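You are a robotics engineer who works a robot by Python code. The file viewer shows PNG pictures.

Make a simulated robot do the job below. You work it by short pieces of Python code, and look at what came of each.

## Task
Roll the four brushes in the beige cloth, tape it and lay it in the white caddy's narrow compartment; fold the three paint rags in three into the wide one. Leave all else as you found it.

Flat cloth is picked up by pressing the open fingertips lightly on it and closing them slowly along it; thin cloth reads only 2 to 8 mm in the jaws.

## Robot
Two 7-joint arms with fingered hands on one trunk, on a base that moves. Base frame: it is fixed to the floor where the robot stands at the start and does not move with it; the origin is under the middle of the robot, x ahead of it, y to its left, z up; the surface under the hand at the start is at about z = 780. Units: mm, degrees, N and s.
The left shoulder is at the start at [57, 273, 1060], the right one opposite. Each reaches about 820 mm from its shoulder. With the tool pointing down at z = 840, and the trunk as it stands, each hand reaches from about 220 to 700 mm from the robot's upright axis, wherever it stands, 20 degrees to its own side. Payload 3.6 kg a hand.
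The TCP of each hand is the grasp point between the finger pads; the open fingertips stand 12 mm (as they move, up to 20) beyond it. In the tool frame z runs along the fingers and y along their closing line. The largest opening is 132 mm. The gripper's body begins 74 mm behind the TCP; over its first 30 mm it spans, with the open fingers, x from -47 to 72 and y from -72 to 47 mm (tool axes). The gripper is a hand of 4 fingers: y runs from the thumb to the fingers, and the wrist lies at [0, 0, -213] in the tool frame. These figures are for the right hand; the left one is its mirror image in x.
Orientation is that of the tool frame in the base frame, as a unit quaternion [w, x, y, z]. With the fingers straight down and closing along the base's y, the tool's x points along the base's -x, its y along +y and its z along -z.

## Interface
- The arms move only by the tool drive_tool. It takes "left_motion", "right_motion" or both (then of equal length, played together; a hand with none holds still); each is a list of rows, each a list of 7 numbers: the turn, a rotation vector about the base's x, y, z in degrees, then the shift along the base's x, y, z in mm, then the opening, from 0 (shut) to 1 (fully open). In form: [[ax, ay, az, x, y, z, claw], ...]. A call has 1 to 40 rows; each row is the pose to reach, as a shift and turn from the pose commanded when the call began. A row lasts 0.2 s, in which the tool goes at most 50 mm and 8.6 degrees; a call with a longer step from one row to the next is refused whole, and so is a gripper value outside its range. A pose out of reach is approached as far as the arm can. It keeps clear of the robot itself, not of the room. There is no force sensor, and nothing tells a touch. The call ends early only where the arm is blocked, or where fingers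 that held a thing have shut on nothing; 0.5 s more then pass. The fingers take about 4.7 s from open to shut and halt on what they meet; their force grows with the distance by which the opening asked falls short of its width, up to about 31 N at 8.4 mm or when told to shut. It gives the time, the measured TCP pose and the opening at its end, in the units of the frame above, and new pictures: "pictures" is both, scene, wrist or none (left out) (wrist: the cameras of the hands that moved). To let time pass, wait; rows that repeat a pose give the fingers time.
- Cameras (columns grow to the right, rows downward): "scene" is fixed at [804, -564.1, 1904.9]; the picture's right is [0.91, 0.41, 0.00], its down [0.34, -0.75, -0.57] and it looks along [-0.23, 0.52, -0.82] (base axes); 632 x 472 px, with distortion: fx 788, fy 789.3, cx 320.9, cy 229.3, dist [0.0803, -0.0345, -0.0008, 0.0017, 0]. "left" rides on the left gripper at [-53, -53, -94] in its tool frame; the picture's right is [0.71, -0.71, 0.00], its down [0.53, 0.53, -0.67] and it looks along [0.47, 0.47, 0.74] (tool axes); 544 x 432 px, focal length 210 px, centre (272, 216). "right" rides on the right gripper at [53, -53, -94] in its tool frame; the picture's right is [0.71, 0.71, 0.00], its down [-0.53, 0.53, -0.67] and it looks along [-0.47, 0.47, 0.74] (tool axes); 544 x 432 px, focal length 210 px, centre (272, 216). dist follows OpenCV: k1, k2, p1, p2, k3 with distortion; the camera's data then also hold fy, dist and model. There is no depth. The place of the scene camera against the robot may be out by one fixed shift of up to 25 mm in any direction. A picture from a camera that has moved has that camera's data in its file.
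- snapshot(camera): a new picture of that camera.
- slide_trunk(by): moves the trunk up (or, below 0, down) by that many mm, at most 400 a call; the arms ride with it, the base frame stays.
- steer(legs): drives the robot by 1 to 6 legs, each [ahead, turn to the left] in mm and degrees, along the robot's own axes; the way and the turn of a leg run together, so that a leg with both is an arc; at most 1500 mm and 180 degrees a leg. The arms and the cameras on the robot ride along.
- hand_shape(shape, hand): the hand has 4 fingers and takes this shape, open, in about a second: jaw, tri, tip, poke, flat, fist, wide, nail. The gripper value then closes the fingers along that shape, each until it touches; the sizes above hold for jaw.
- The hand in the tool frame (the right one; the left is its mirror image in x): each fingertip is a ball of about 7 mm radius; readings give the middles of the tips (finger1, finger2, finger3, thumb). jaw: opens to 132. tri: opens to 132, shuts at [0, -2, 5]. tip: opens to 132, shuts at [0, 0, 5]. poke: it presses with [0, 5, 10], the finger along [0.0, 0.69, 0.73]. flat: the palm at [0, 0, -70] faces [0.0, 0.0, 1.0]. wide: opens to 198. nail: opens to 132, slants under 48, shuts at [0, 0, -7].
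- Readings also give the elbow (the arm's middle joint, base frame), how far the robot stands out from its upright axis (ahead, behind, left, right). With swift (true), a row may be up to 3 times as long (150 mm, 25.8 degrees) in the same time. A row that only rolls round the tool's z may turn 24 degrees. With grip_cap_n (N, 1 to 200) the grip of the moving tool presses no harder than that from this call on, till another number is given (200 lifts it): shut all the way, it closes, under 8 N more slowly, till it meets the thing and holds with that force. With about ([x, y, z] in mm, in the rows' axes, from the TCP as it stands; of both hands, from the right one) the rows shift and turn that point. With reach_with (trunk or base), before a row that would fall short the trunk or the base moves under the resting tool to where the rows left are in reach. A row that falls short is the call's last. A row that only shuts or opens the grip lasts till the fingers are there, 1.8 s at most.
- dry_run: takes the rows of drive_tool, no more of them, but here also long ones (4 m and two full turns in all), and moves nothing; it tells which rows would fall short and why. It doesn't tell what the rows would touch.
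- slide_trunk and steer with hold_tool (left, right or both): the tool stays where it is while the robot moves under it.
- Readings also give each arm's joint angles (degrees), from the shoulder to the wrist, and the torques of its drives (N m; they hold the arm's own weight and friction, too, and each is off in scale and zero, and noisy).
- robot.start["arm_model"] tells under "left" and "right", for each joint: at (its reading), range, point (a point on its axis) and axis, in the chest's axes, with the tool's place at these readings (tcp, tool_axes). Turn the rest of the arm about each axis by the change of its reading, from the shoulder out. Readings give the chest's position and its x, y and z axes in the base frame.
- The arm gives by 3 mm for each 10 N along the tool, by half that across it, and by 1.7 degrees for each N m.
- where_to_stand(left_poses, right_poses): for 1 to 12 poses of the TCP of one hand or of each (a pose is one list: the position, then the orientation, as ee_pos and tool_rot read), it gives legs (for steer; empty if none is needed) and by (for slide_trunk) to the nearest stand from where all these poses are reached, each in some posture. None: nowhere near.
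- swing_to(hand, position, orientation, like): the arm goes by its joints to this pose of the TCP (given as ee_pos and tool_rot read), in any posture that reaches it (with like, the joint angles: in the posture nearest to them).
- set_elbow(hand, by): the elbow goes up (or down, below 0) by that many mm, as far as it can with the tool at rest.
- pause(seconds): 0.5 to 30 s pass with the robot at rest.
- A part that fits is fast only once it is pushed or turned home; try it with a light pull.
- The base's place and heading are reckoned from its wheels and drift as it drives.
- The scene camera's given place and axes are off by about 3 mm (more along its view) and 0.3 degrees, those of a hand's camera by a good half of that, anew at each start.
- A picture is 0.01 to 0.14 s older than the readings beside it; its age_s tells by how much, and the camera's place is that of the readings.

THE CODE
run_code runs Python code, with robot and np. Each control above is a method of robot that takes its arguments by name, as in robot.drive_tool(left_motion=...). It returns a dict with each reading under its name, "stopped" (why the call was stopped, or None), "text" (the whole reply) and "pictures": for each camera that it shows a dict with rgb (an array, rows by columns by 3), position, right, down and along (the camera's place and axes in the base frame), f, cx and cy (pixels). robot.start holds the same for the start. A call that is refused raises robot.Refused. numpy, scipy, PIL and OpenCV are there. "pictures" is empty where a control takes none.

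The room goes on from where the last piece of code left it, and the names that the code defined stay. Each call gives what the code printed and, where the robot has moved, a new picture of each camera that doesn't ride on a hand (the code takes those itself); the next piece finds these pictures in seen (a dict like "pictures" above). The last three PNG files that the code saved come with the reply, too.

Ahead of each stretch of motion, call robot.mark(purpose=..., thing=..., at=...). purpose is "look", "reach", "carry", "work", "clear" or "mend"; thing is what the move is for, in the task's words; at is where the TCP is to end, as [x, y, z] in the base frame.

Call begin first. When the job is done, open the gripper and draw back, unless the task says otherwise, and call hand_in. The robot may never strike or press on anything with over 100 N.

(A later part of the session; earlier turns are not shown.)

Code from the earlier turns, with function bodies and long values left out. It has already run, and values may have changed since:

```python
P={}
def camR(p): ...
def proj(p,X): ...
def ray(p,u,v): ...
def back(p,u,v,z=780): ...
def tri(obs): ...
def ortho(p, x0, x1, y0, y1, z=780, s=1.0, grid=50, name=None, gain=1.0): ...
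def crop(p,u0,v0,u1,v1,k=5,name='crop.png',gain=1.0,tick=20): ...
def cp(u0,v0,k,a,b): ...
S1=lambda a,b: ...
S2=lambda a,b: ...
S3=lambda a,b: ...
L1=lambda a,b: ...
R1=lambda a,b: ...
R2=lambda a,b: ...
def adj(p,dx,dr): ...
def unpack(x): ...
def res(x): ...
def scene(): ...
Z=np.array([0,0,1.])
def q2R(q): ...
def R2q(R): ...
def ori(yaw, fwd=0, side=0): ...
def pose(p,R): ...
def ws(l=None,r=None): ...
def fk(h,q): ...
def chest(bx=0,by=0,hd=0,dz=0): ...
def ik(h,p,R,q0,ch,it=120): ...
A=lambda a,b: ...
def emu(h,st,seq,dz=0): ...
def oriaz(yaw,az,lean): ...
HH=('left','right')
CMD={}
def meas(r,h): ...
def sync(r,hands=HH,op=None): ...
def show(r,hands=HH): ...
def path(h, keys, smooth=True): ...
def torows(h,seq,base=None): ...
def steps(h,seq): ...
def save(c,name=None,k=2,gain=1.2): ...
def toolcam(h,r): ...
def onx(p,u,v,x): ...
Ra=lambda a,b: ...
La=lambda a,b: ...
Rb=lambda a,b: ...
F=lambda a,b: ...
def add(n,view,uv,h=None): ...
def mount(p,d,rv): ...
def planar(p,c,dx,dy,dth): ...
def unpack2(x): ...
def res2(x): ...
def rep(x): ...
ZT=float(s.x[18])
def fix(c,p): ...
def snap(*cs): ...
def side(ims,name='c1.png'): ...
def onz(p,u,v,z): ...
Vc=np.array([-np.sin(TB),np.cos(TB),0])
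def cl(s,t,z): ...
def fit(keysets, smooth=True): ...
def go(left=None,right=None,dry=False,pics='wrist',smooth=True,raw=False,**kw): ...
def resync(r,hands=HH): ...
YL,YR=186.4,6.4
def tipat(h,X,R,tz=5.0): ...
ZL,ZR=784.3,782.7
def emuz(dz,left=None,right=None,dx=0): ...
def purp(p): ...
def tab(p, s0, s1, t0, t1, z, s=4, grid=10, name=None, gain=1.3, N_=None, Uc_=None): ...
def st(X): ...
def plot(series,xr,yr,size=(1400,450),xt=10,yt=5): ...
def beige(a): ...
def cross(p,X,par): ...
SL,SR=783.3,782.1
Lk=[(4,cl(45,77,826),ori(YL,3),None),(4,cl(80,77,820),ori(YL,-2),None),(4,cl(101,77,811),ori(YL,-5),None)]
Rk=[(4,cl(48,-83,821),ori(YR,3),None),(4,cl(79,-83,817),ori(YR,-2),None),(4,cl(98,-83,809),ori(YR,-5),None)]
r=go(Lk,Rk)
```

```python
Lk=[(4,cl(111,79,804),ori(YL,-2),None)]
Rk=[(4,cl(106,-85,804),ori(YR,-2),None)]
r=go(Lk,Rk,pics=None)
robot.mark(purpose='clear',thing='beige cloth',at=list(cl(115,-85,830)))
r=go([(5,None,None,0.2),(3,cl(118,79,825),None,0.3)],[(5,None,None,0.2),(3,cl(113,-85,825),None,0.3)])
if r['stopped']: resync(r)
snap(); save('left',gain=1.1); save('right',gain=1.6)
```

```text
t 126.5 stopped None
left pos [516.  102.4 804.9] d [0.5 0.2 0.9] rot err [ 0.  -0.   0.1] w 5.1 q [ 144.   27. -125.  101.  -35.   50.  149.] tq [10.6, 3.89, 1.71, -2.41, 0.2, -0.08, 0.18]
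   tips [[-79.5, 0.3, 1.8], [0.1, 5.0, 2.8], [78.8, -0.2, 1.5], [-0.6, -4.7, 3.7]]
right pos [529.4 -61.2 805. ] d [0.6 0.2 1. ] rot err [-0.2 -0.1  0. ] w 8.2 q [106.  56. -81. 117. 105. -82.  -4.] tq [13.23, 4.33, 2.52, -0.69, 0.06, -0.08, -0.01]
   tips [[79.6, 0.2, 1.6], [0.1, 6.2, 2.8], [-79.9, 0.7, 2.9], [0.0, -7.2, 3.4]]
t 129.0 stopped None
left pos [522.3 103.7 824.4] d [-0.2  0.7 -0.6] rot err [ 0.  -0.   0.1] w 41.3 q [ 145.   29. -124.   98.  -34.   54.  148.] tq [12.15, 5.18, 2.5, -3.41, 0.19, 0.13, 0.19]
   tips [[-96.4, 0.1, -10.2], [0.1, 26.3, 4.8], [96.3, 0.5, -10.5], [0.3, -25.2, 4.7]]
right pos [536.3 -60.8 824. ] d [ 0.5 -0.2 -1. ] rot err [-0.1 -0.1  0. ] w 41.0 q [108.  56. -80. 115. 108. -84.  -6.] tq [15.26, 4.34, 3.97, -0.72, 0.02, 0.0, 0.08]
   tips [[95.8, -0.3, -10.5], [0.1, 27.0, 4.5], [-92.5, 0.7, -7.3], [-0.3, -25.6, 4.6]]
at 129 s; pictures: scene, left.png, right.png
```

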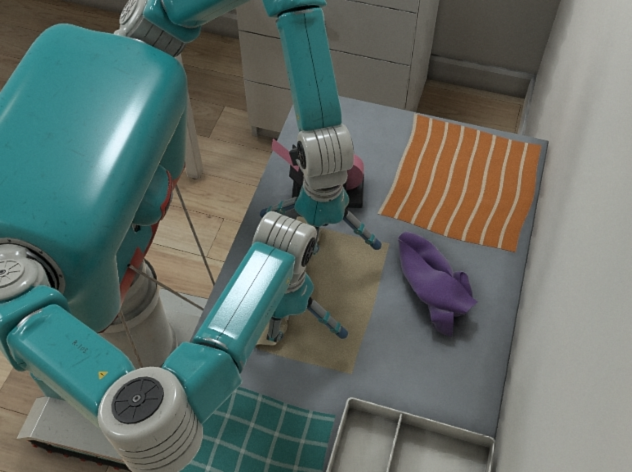

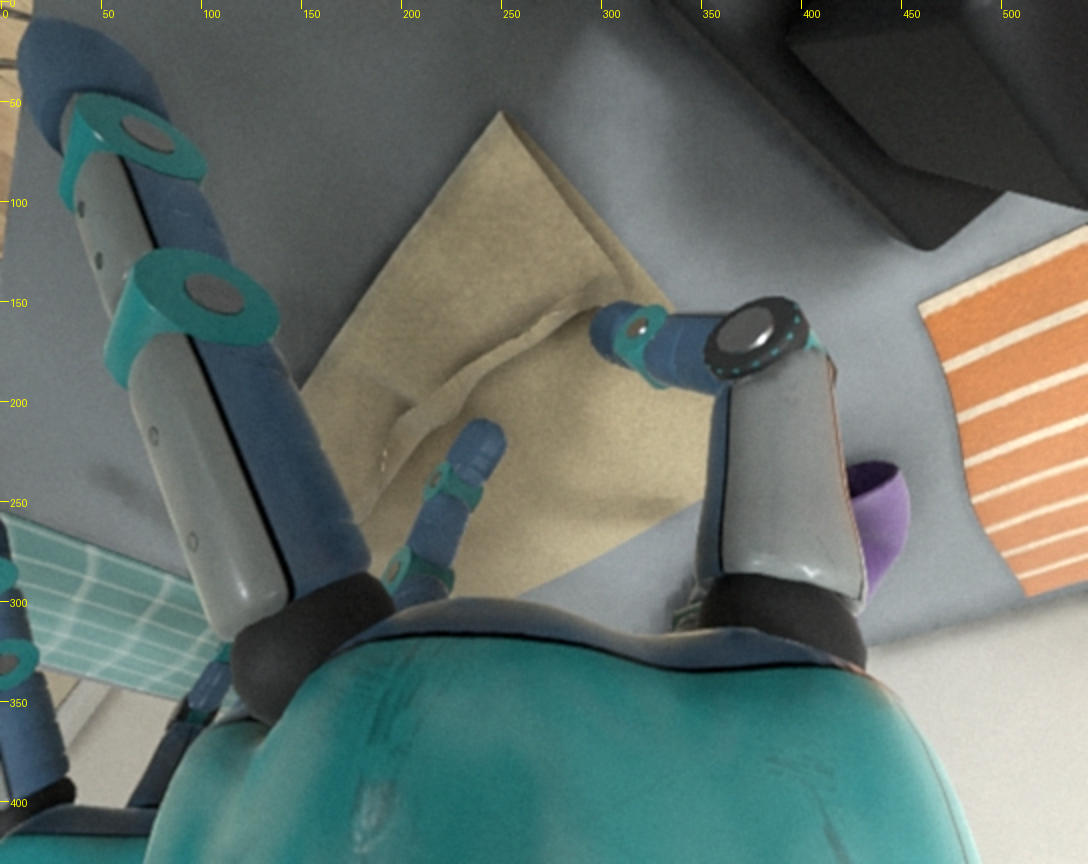

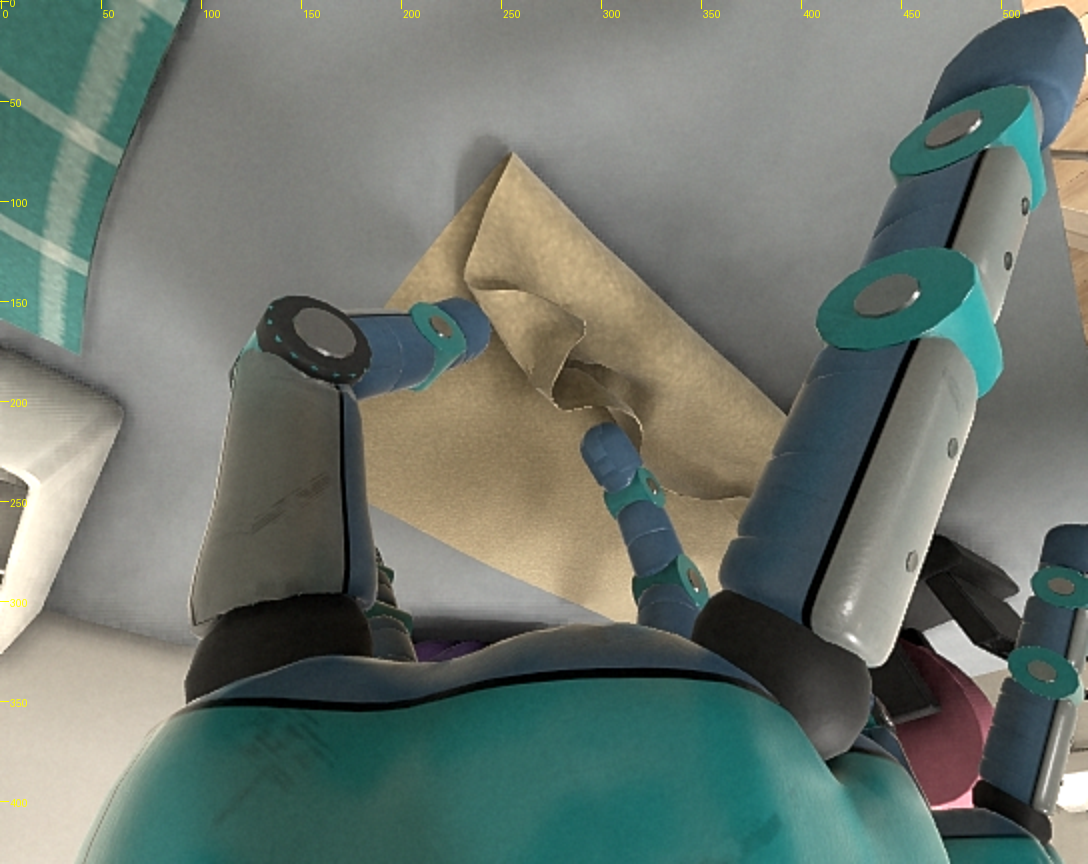

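```python
side([tab(P['left'],30,250,-30,150,ZL+8,s=3.8,gain=1.1),tab(P['right'],30,250,-160,20,ZR+8,s=3.8,gain=1.5)])
side([crop(P['left'],150,50,380,290,k=3,name=None),crop(P['right'],170,70,400,300,k=3,name=None,gain=1.6)],'c2.png')
crop(P['scene'],220,280,380,385,k=7,name='c3.png',gain=1.6)
```

```text
at 129 s; pictures: c1.png, c2.png, c3.png
```

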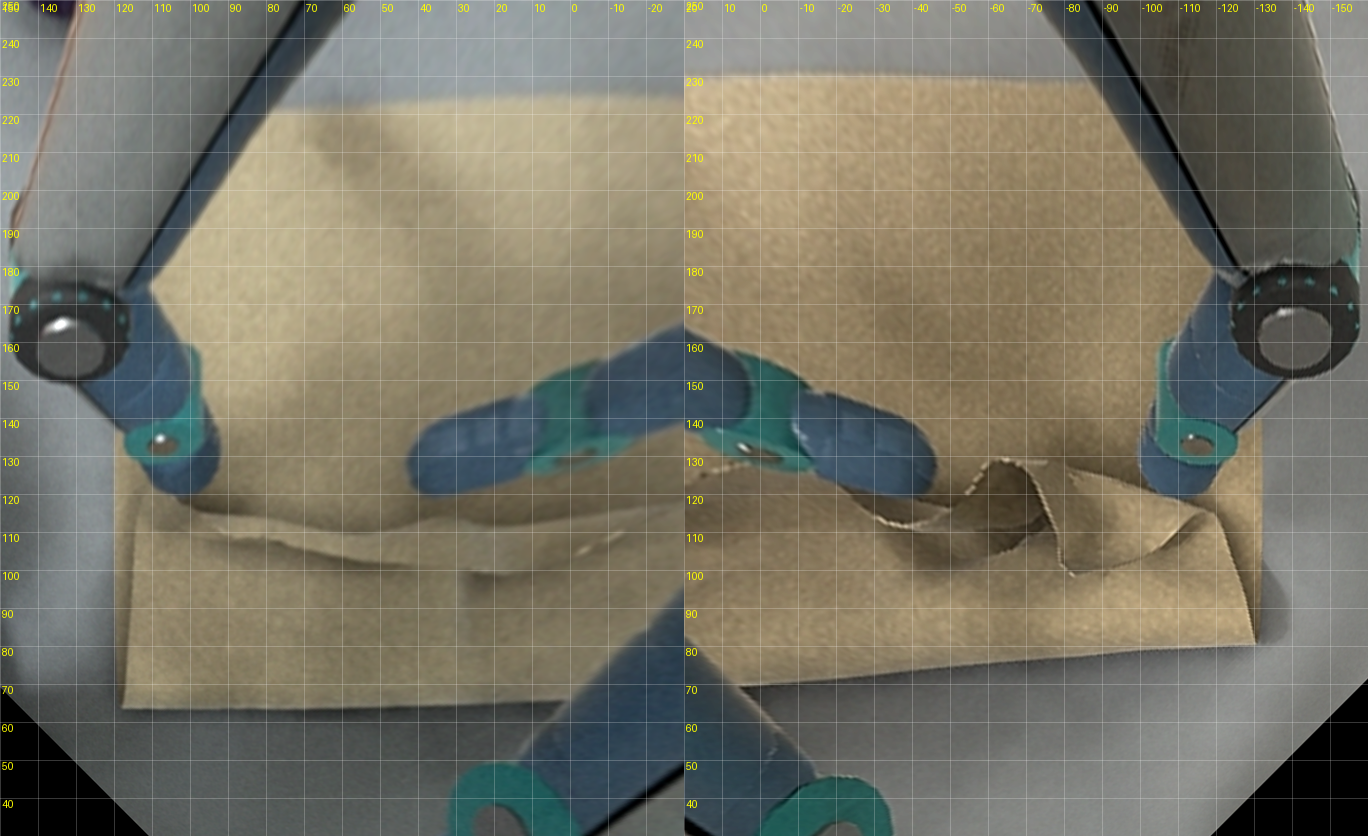

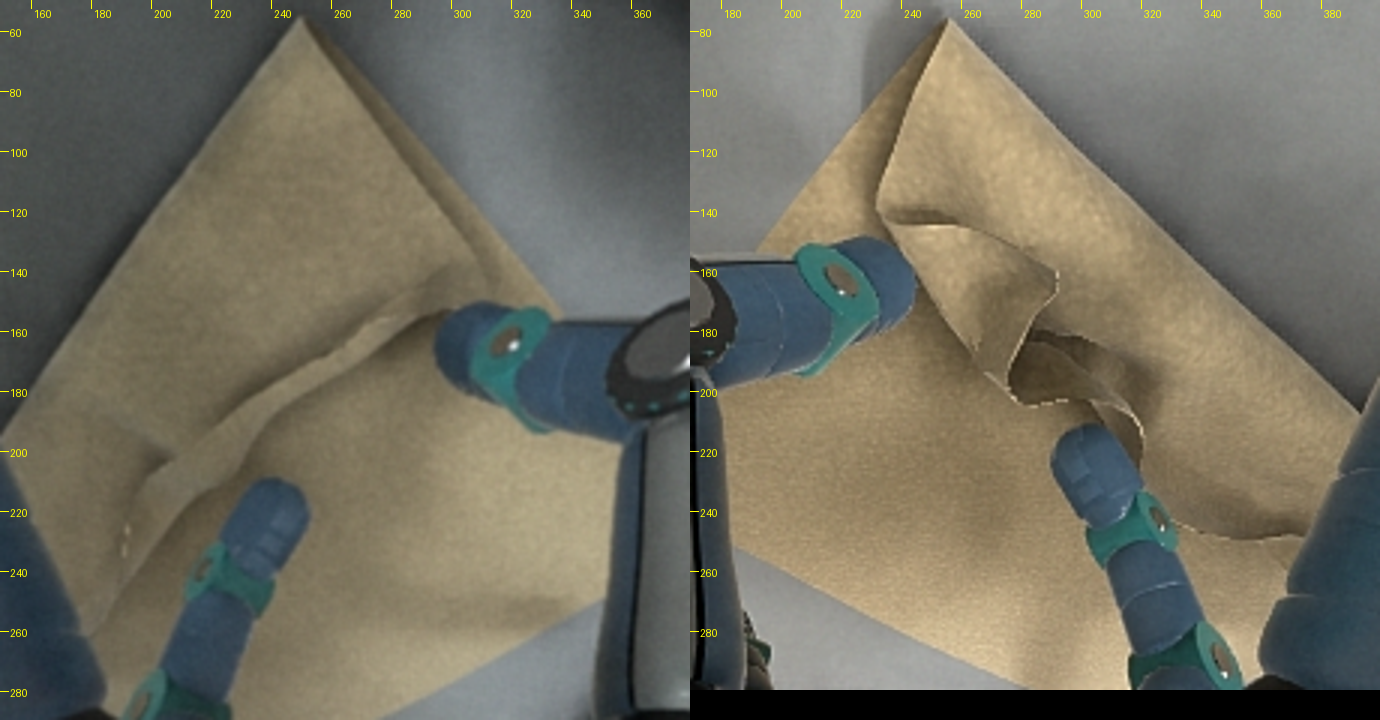

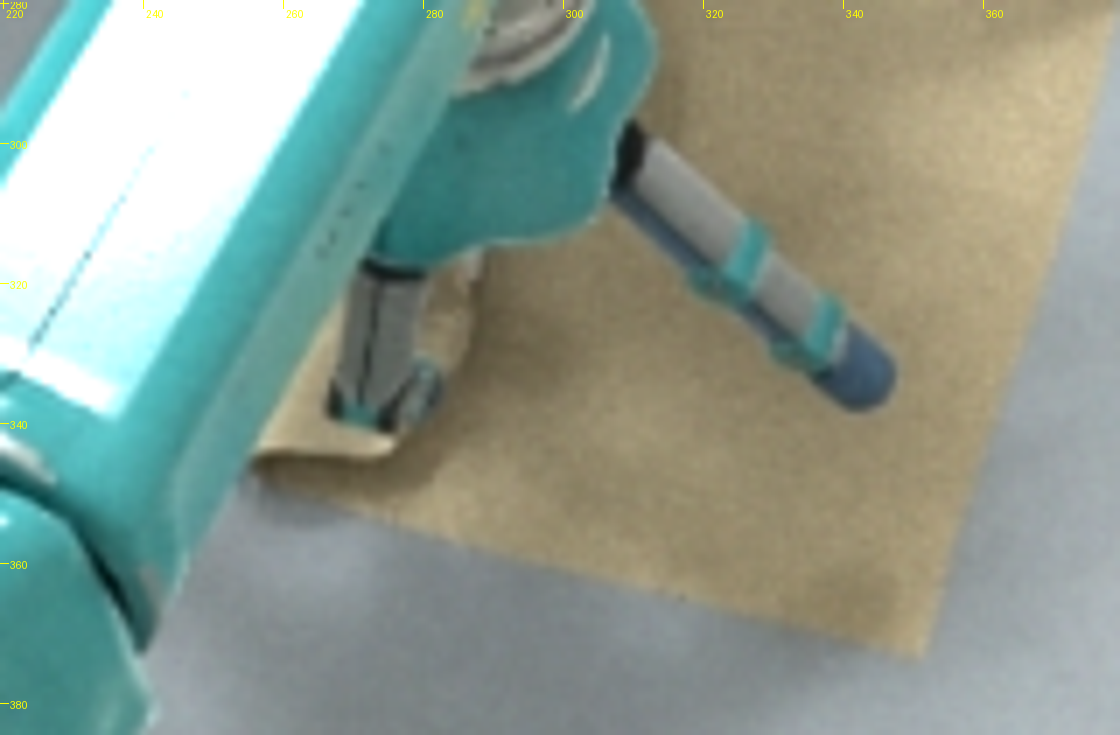

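```python
RL,RR_=ori(YL,1,-0.4),ori(YR,1,0.1)
Lk=[(3,cl(140,76,850),None,0.4),(4,cl(222,66,848),RL,0.53),(2,tipat('left',cl(228,65,SL+24),RL),None,None)]
Rk=[(3,cl(140,-84,845),None,0.4),(4,cl(222,-82,835),RR_,0.53),(2,tipat('right',cl(228,-82,SR+24),RR_),None,None)]
t=go(Lk,Rk,dry=True); assert 'fall short' not in t
robot.mark(purpose='reach',thing='beige cloth',at=list(cl(228,-82,795)))
r=go(Lk,Rk)
snap(); side([tab(P['left'],150,290,-10,150,SL+1,s=4.2,gain=1.1),tab(P['right'],150,290,-160,0,SR+1,s=4.2,gain=1.5)])
save('left',gain=1.1)
```

```text
9 rows {'left': (np.float64(26.2), np.float64(0.8)), 'right': (np.float64(26.0), np.float64(0.8))}
every row is in reach
left fingertips at the last pose, as now bent (base frame): [[537.0, 91.0, 820.0], [637.0, 75.0, 807.0], [729.0, 112.0, 823.0], [631.0, 127.0, 806.0]]
right fingertips at the last pose, as now bent (base frame): [[554.0, -55.0, 819.0], [647.0, -18.0, 805.0], [742.0, -34.0, 819.0], [653.0, -71.0, 805.0]]
t 131.3 stopped None
left pos [633.6 101.5 811.1] d [ 0.4  0.2 -1.2] rot err [-0.2  0.1  0.1] w 69.4 q [ 133.   20. -124.   70.  -35.   63.  137.] tq [14.98, 5.98, 2.4, -3.72, 0.1, -0.11, 0.2]
   tips [[-96.4, 0.1, -10.2], [-0.5, 41.0, 3.9], [96.3, 0.5, -10.5], [0.3, -40.7, 5.1]]
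right pos [650.4 -44.4 810.5] d [ 0.8  0.4 -0.6] rot err [-0.1  0.1  0.1] w 69.4 q [105.  48. -82.  90. 103. -85. -24.] tq [17.39, 5.45, 3.96, -0.69, -0.01, 0.04, 0.08]
   tips [[95.8, -0.3, -10.5], [0.4, 42.1, 4.7], [-92.5, 0.7, -7.3], [0.3, -40.7, 5.3]]
at 131 s; pictures: scene, c1.png, left.png
```

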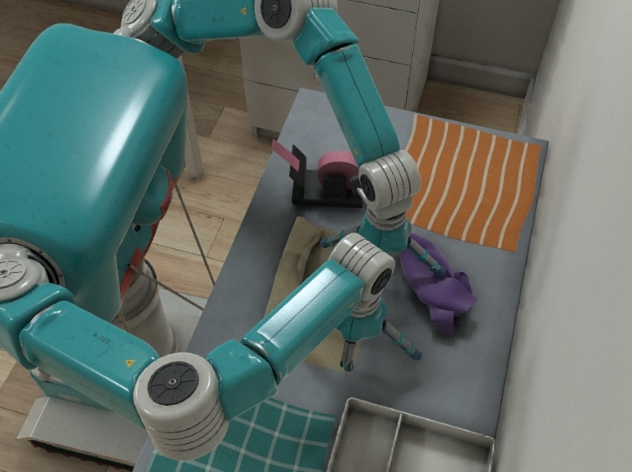

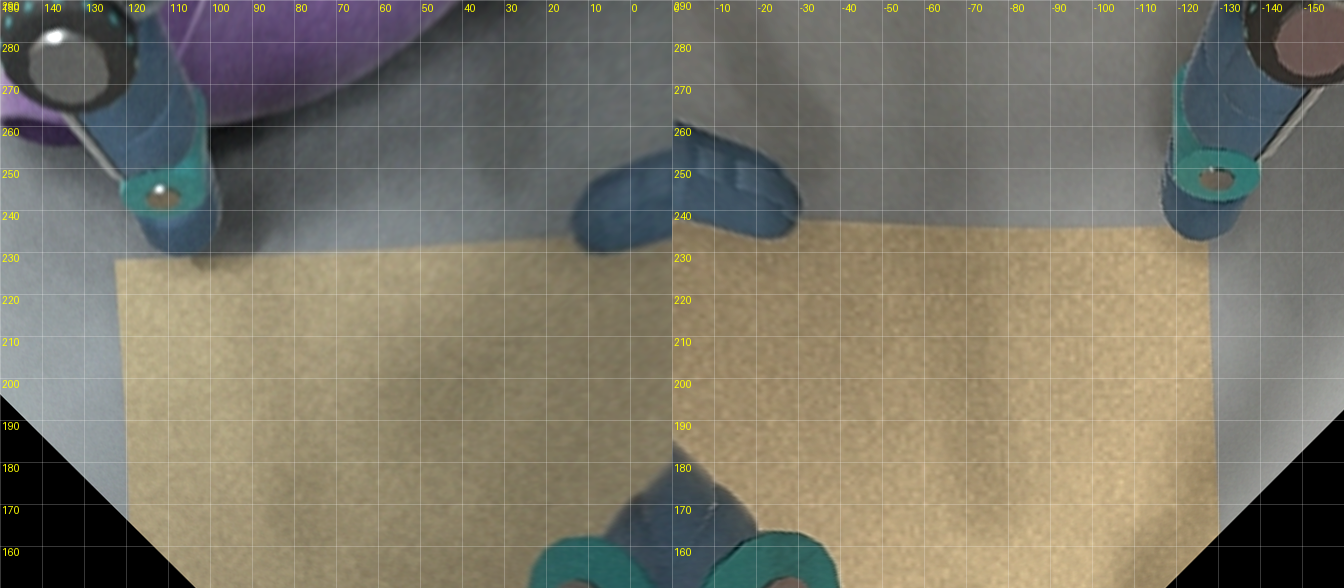

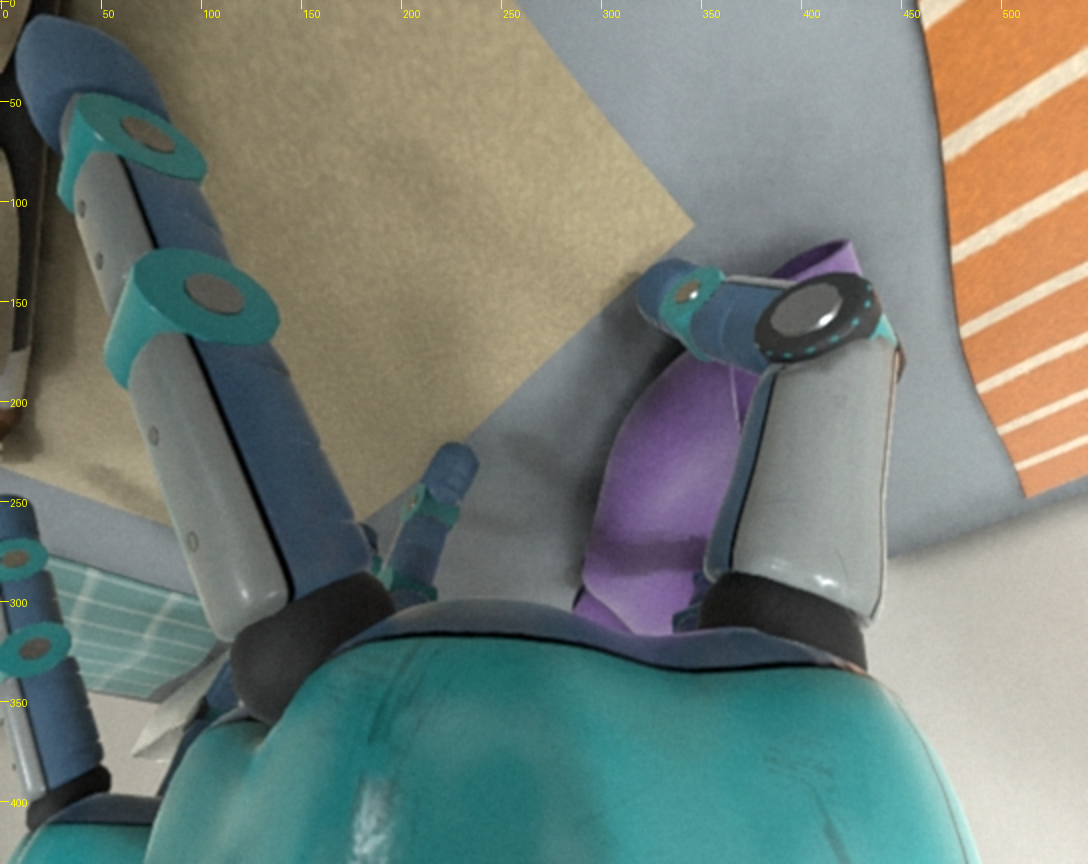

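```python
RL=ori(YL+2.7,1,-0.3)
OF={'left':np.array([-0.3,-0.2,1.0]),'right':np.array([-0.6,-0.3,0.7])}
Lk=[(2,tipat('left',cl(222,69,SL+14),RL),RL,None),(3,tipat('left',cl(222,69,SL+7-2),RL),None,None)]
Rk=[(2,tipat('right',cl(227.5,-77,SR+14),RR_),RR_,None),(3,tipat('right',cl(227.5,-77,SR+7-2),RR_),None,None)]
r=go(Lk,Rk)
```

```text
t 132.9 stopped None
left pos [627.2 104.8 796.6] d [0.7 0.4 2.3] rot err [-0.2 -0.  -0.2] w 69.4 q [ 133.   20. -125.   73.  -35.   60.  140.] tq [12.25, 4.0, 1.82, -2.88, 0.2, -0.01, 0.19]
   tips [[-96.4, 0.1, -10.2], [-0.5, 41.0, 3.9], [96.5, -0.5, -10.0], [0.3, -40.7, 5.1]]
right pos [648.2 -39.4 794.6] d [0.2 0.8 1.8] rot err [ 0.2 -0.   0.1] w 69.4 q [104.  47. -83.  91. 101. -84. -23.] tq [15.15, 4.29, 2.61, -0.33, 0.1, -0.08, 0.02]
   tips [[95.8, -0.3, -10.5], [0.3, 41.1, 4.6], [-92.5, 0.7, -7.3], [0.3, -40.7, 5.3]]
at 133 s; pictures: scene
```

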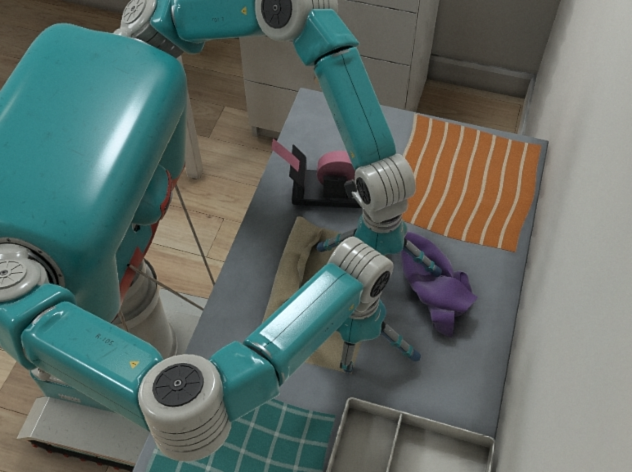

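```python
r=go([(1,CMD['left'][0]+Z*1.1,None,None),(7,None,None,0.37)],[(1,CMD['right'][0]+Z*0.2,None,None),(7,None,None,0.37)],smooth=False)
if r['stopped']: resync(r)
snap(); side([crop(P['left'],170,70,410,290,k=3,name=None),crop(P['right'],140,70,380,290,k=3,name=None,gain=1.6)],'c2.png')
```

```text
t 136.1 stopped stopped in row 5 (left hand): the held thing left the tool; the commanded pose is now the measured one
left pos [626.8 104.4 797.6] d [ 0.3 -0.   2.2] rot err [-0.1  0.1 -0.2] w 62.0 q [ 133.   20. -125.   73.  -35.   61.  140.] tq [12.89, 5.43, 2.09, -3.09, 0.11, 0.02, 0.09]
   tips [[-95.4, 0.5, -9.0], [-0.1, 37.4, 5.4], [96.1, 0.2, -9.2], [-1.0, -40.2, 5.9]]
right pos [649.  -39.9 795. ] d [1.  0.3 2. ] rot err [-0.1  0.1  0.1] w 62.0 q [104.  47. -83.  90. 101. -84. -23.] tq [16.32, 4.45, 3.29, -0.48, -0.02, 0.02, 0.07]
   tips [[95.8, -0.3, -10.5], [0.1, 37.1, 4.8], [-96.3, -0.2, -9.9], [0.9, -38.6, 5.3]]
t: 136.1
left_ee_pos: [626.8, 104.4, 797.6]
left_tool_rot: [0.003, 0.997, 0.078, 0.008]
left_width: 62.0
left_shape: tip
left_fingertips: [[-95.4, 0.5, -9.0], [-0.1, 37.4, 5.4], [96.1, 0.2, -9.2], [-1.0, -40.2, 5.9]]
left_joint angles: [133.2, 20.4, -125.1, 72.6, -35.3, 60.6, 140.1]
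left_joint torques: [12.89, 5.43, 2.09, -3.09, 0.11, 0.02, 0.09]
left_elbow: [412.1, 265.8, 1128.9]
right_ee_pos: [6
at 136 s; pictures: scene, c2.png
```

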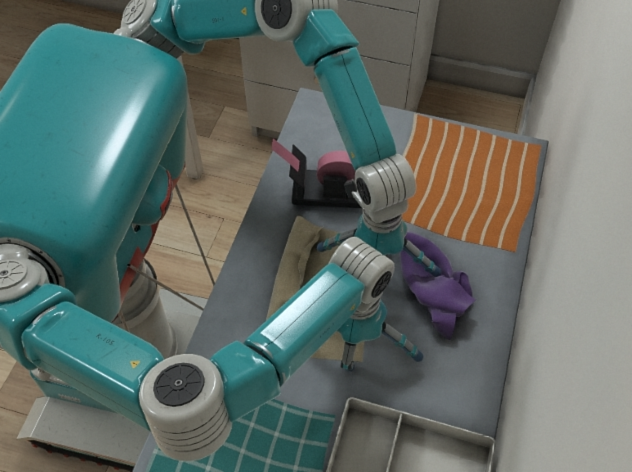

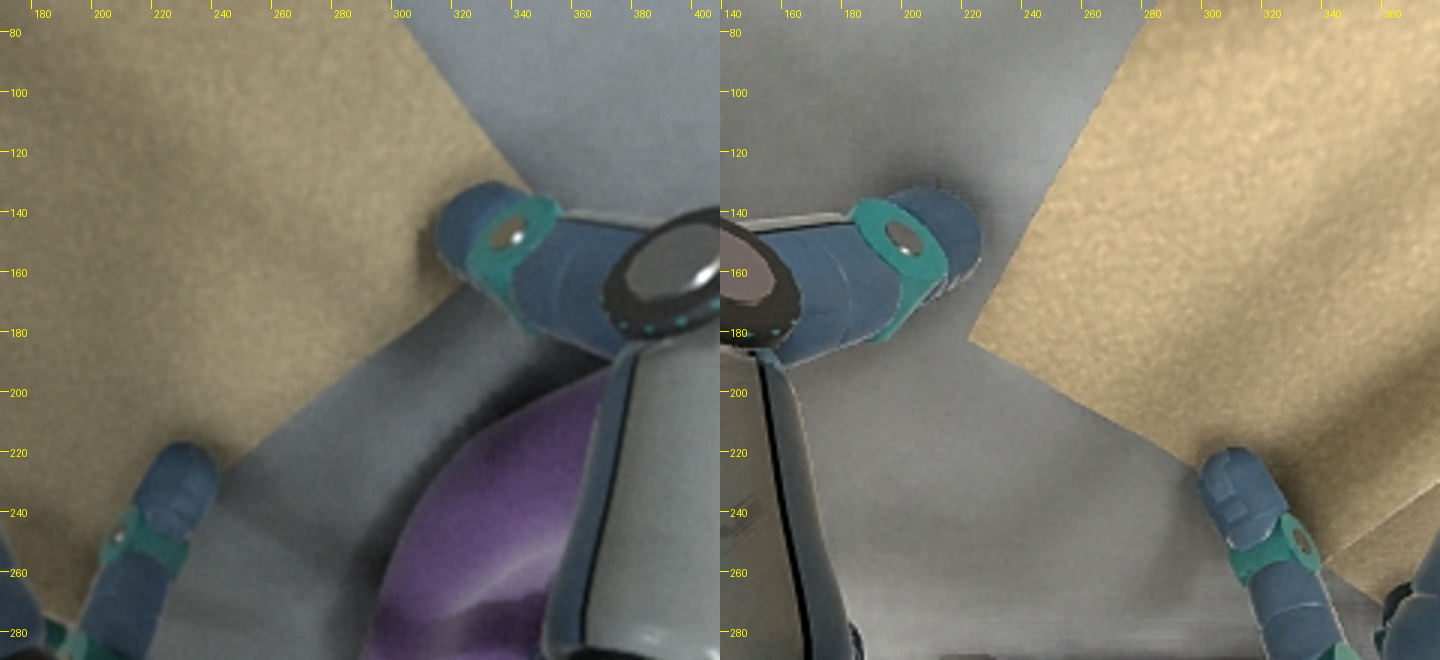

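```python
print(r['text'][-300:])
side([tab(P['left'],110,270,-30,150,SL+2,s=3.8,gain=1.1),tab(P['right'],110,270,-160,20,SR+1,s=3.8,gain=1.5)])
save('right',gain=1.4); save('left',gain=1.1)
```

```text
heading: [116.0, 1.5, 9.7]
stands out: [630.0, 250.0, 340.0, 450.0]
chest position: [145.9, 10.2, 950.4]
chest axes: [[0.973, 0.1666, -0.1596], [-0.1688, 0.9857, 0.0001], [0.1573, 0.0269, 0.9872]]
stopped in row 5 (left hand): the held thing left the tool; the commanded pose is now the measured one
at 136 s; pictures: c1.png, right.png, left.png
```

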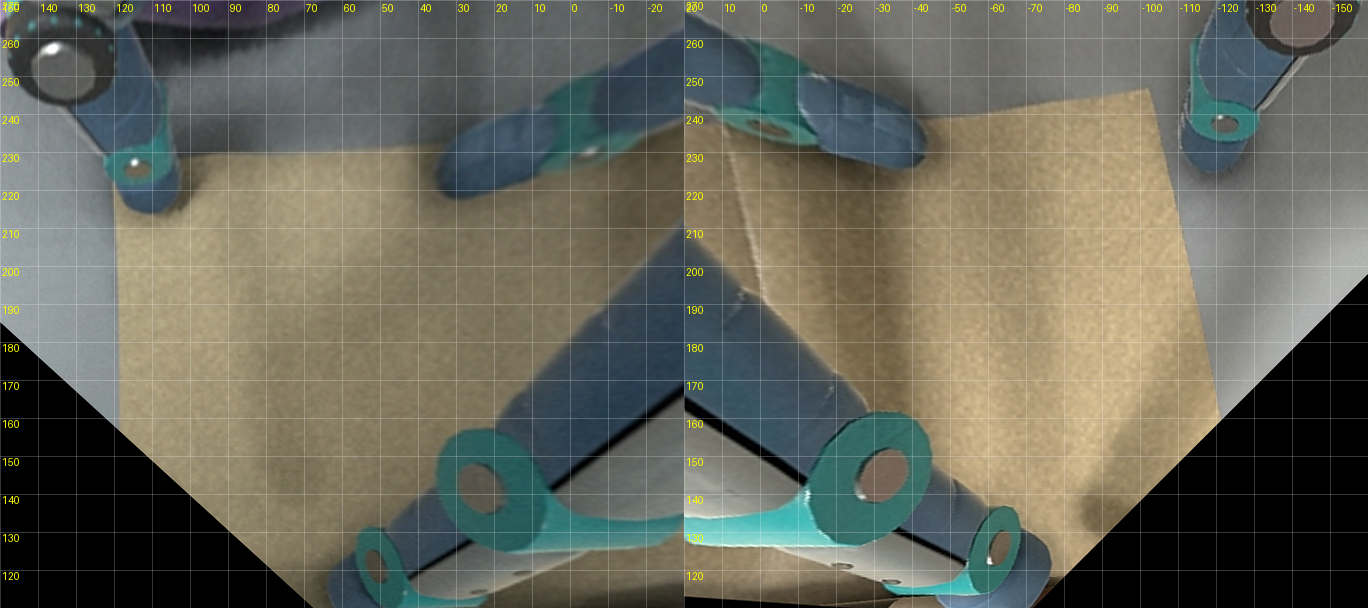

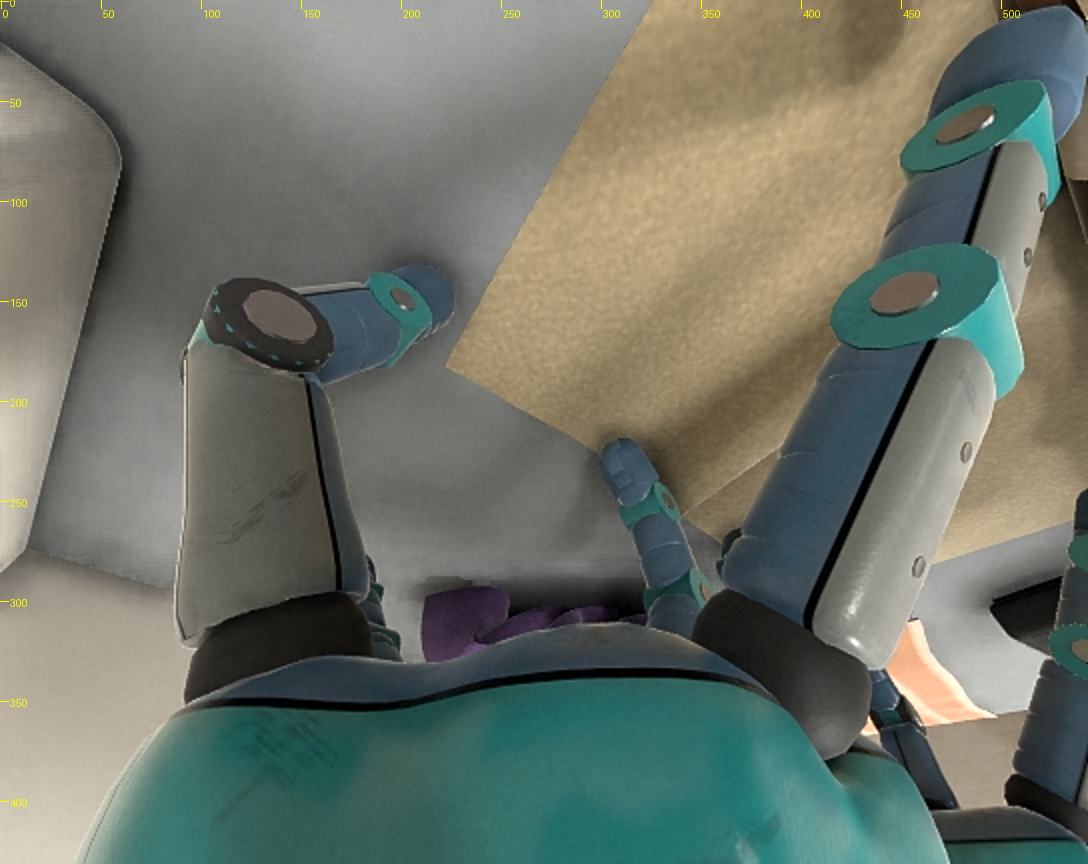

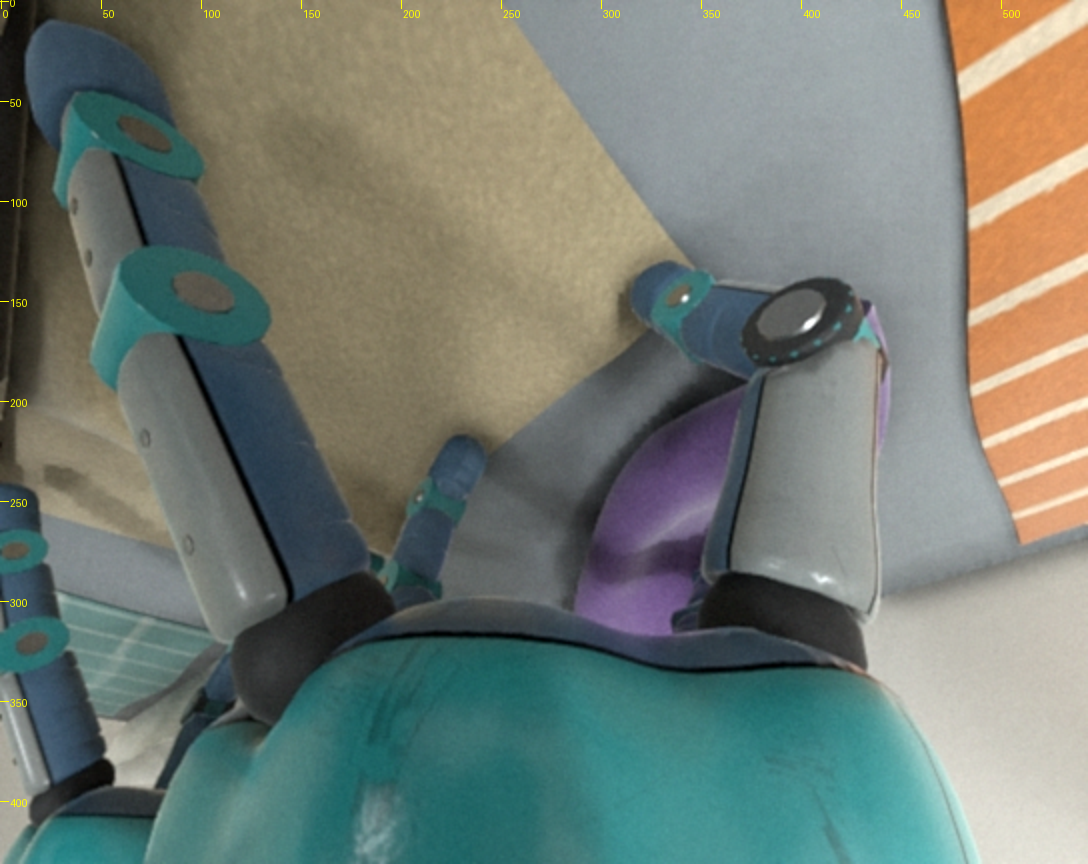

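```python
def pinch(shift,press=2.2,n=11,hands=HH,cap=None):
    S={}
    for h in hands:
        p,R,o=CMD[h]; p1=p-Z*(press[h] if isinstance(press,dict) else press)
        S[h]=([(p1,R,o)]*2 if np.any(p1!=p) else [])+[(p1+np.asarray(shift[h])*(i+1)/n,R,0.0) for i in range(n)]+[(p1+np.asarray(shift[h]),R,0.0)]
    kw={} if cap is None else {'grip_cap_n':cap}
    r=go(S.get('left'),S.get('right'),raw=True,**kw)
    if r['stopped']: resync(r)
    return r
CMD['left'][2]=CMD['right'][2]=0.47
robot.mark(purpose='reach',thing='beige cloth',at=list(cl(228,-87,793)))
r=pinch({'left':Vc*7,'right':-Vc*10},press={'left':2.6,'right':2.3})
snap(); side([crop(P['left'],170,70,410,290,k=3,name=None),crop(P['right'],140,70,380,290,k=3,name=None,gain=1.6)],'c2.png')
```

```text
t 142.2 stopped None
left pos [626.1 108.5 795.5] d [ 0.1 -2.9  0.5] rot err [-0.6 -0.2 -0.1] w 9.8 q [ 133.   21. -125.   74.  -36.   59.  140.] tq [12.25, 7.61, -1.15, -2.97, -0.84, 1.07, 0.19]
   tips [[-75.9, 0.5, 3.8], [-0.2, 19.5, 4.3], [75.8, -0.4, 4.2], [0.4, 6.4, 1.4]]
right pos [649.5 -46.7 793.6] d [-0.6  3.1  0.9] rot err [0.3 0.  0.1] w 11.7 q [103.  49. -83.  91. 101. -84. -23.] tq [14.42, 8.94, 1.76, -1.18, -0.59, -1.03, 0.02]
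   tips [[75.0, 0.0, 3.7], [-0.3, 20.4, 3.3], [-74.8, -0.8, 3.6], [0.4, 6.8, 0.2]]
at 142 s; pictures: scene, c2.png
```

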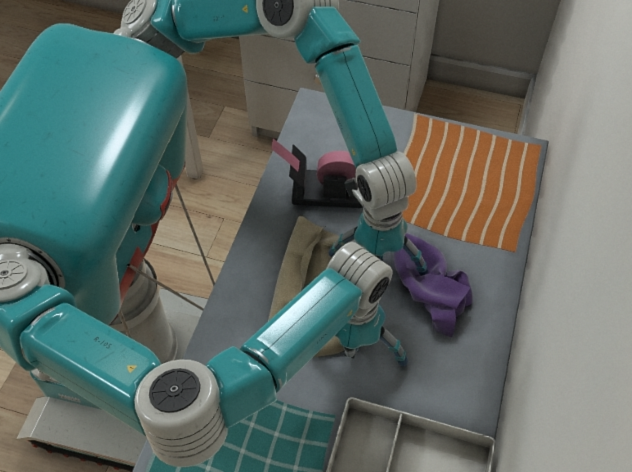

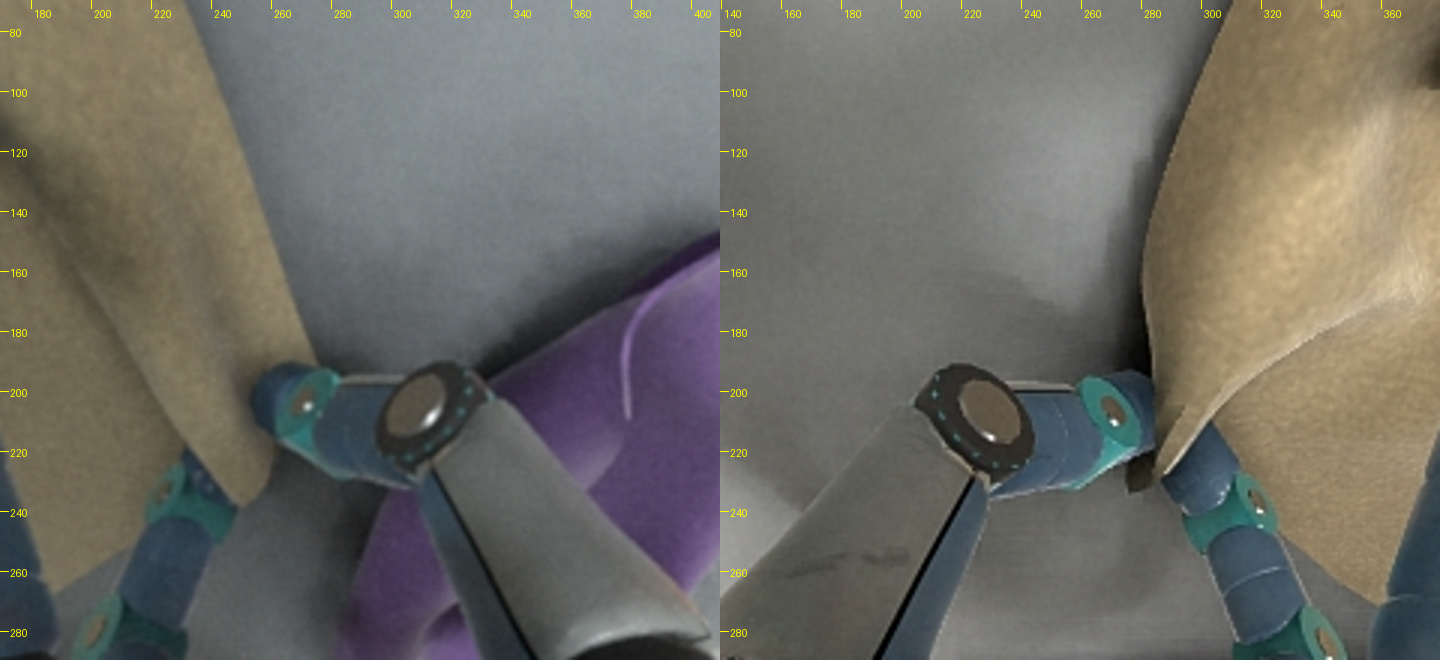

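```python
robot.mark(purpose='work',thing='beige cloth',at=list(cl(58,-70,825)))
Lk=[(2,cl(221,62,800),None,None),(3,cl(208,59,835),ori(YL,1),None),(3,cl(165,59,866),None,None),(3,cl(110,59,870),ori(YL,4),None),(4,cl(55,59,830),ori(YL,8),None)]
Rk=[(2,cl(227,-73,798),None,None),(3,cl(213,-70,833),None,None),(3,cl(171,-70,864),None,None),(3,cl(118,-70,868),ori(YR,4),None),(4,cl(65,-70,828),ori(YR,8),None)]
t=go(Lk,Rk,dry=True); assert 'fall short' not in t
r=go(Lk,Rk)
if r['stopped']: resync(r)
snap(); save('right',gain=1.5); save('left',gain=1.1)
```

```text
15 rows {'left': (np.float64(19.7), np.float64(1.0)), 'right': (np.float64(19.3), np.float64(1.0))}
every row is in reach
left fingertips at the last pose, as now bent (base frame): [[388.0, 68.0, 814.0], [465.0, 57.0, 824.0], [537.0, 85.0, 835.0], [463.0, 70.0, 827.0]]
right fingertips at the last pose, as now bent (base frame): [[413.0, -59.0, 813.0], [484.0, -31.0, 823.0], [560.0, -43.0, 834.0], [485.0, -44.0, 827.0]]
t 145.7 stopped None
left pos [462.1  76.4 828.7] d [ 0.   0.3 -1.3] rot err [-0.2  0.1 -0.2] w 8.6 q [ 159.   25. -125.  115.  -38.   38.  163.] tq [8.64, 5.78, 1.16, -3.43, 0.17, 0.04, 0.04]
   tips [[-75.9, 0.5, 3.8], [-0.1, 17.8, 3.8], [75.8, -0.4, 4.2], [0.3, 4.3, 2.1]]
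right pos [485.9 -50.8 827. ] d [-0.5  0.2 -1. ] rot err [ 0.   0.1 -0.1] w 11.3 q [112.  54. -80. 130. 100. -82.  12.] tq [12.84, 3.36, 3.03, -1.2, -0.04, 0.03, 0.05]
   tips [[75.0, 0.0, 3.7], [1.1, 18.5, 4.0], [-74.8, -0.8, 3.6], [-0.6, 5.6, 0.4]]
at 146 s; pictures: scene, right.png, left.png
```

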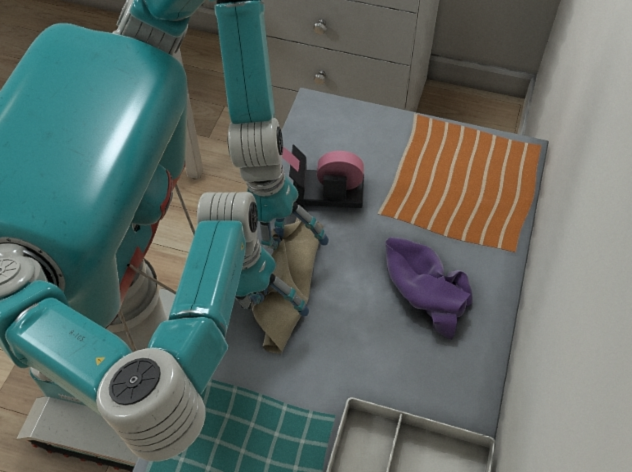

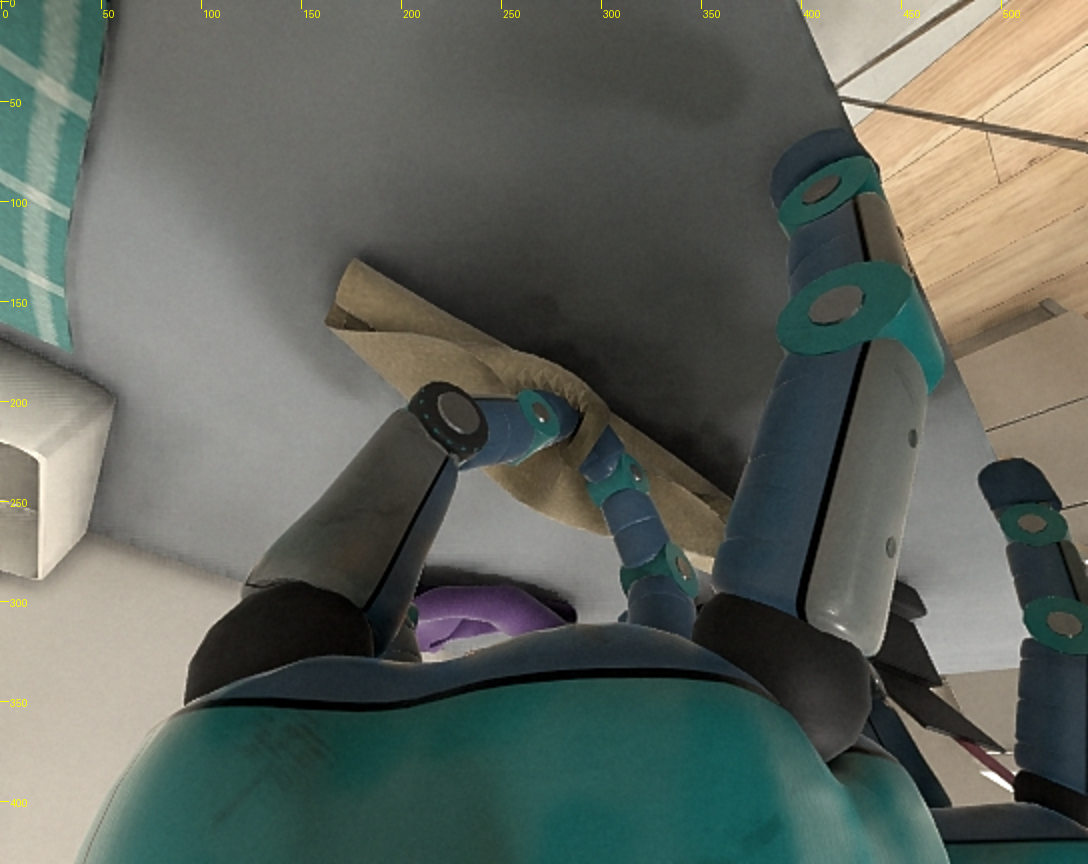

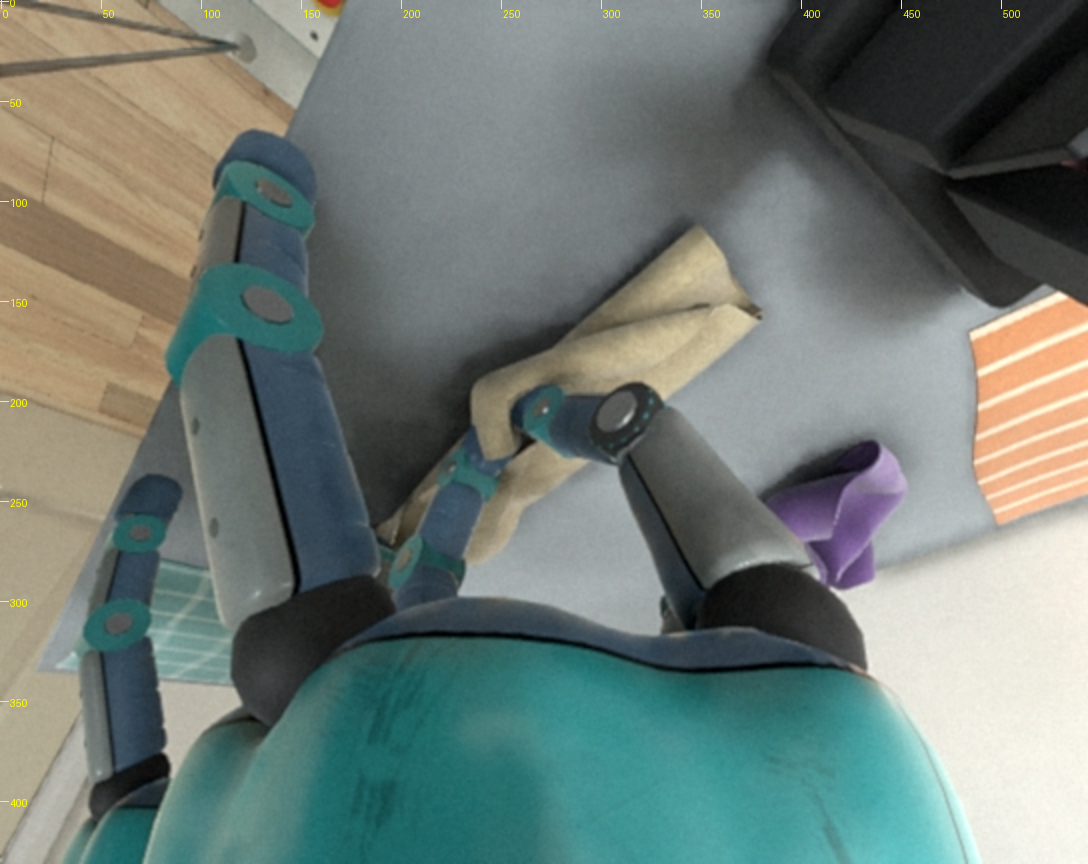

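```python
side([tab(P['left'],20,190,-30,150,SL+10,s=3.8,gain=1.1),tab(P['right'],20,190,-160,20,SR+10,s=3.8,gain=1.6)])
tab(P['scene'],0,220,-170,160,ZT+10,s=3.5,grid=20,name='c2.png',gain=1.5)
side([crop(P['left'],170,100,400,300,k=3,name=None),crop(P['right'],150,110,380,310,k=3,name=None,gain=1.9)],'c3.png')
```

```text
at 146 s; pictures: c1.png, c2.png, c3.png
```

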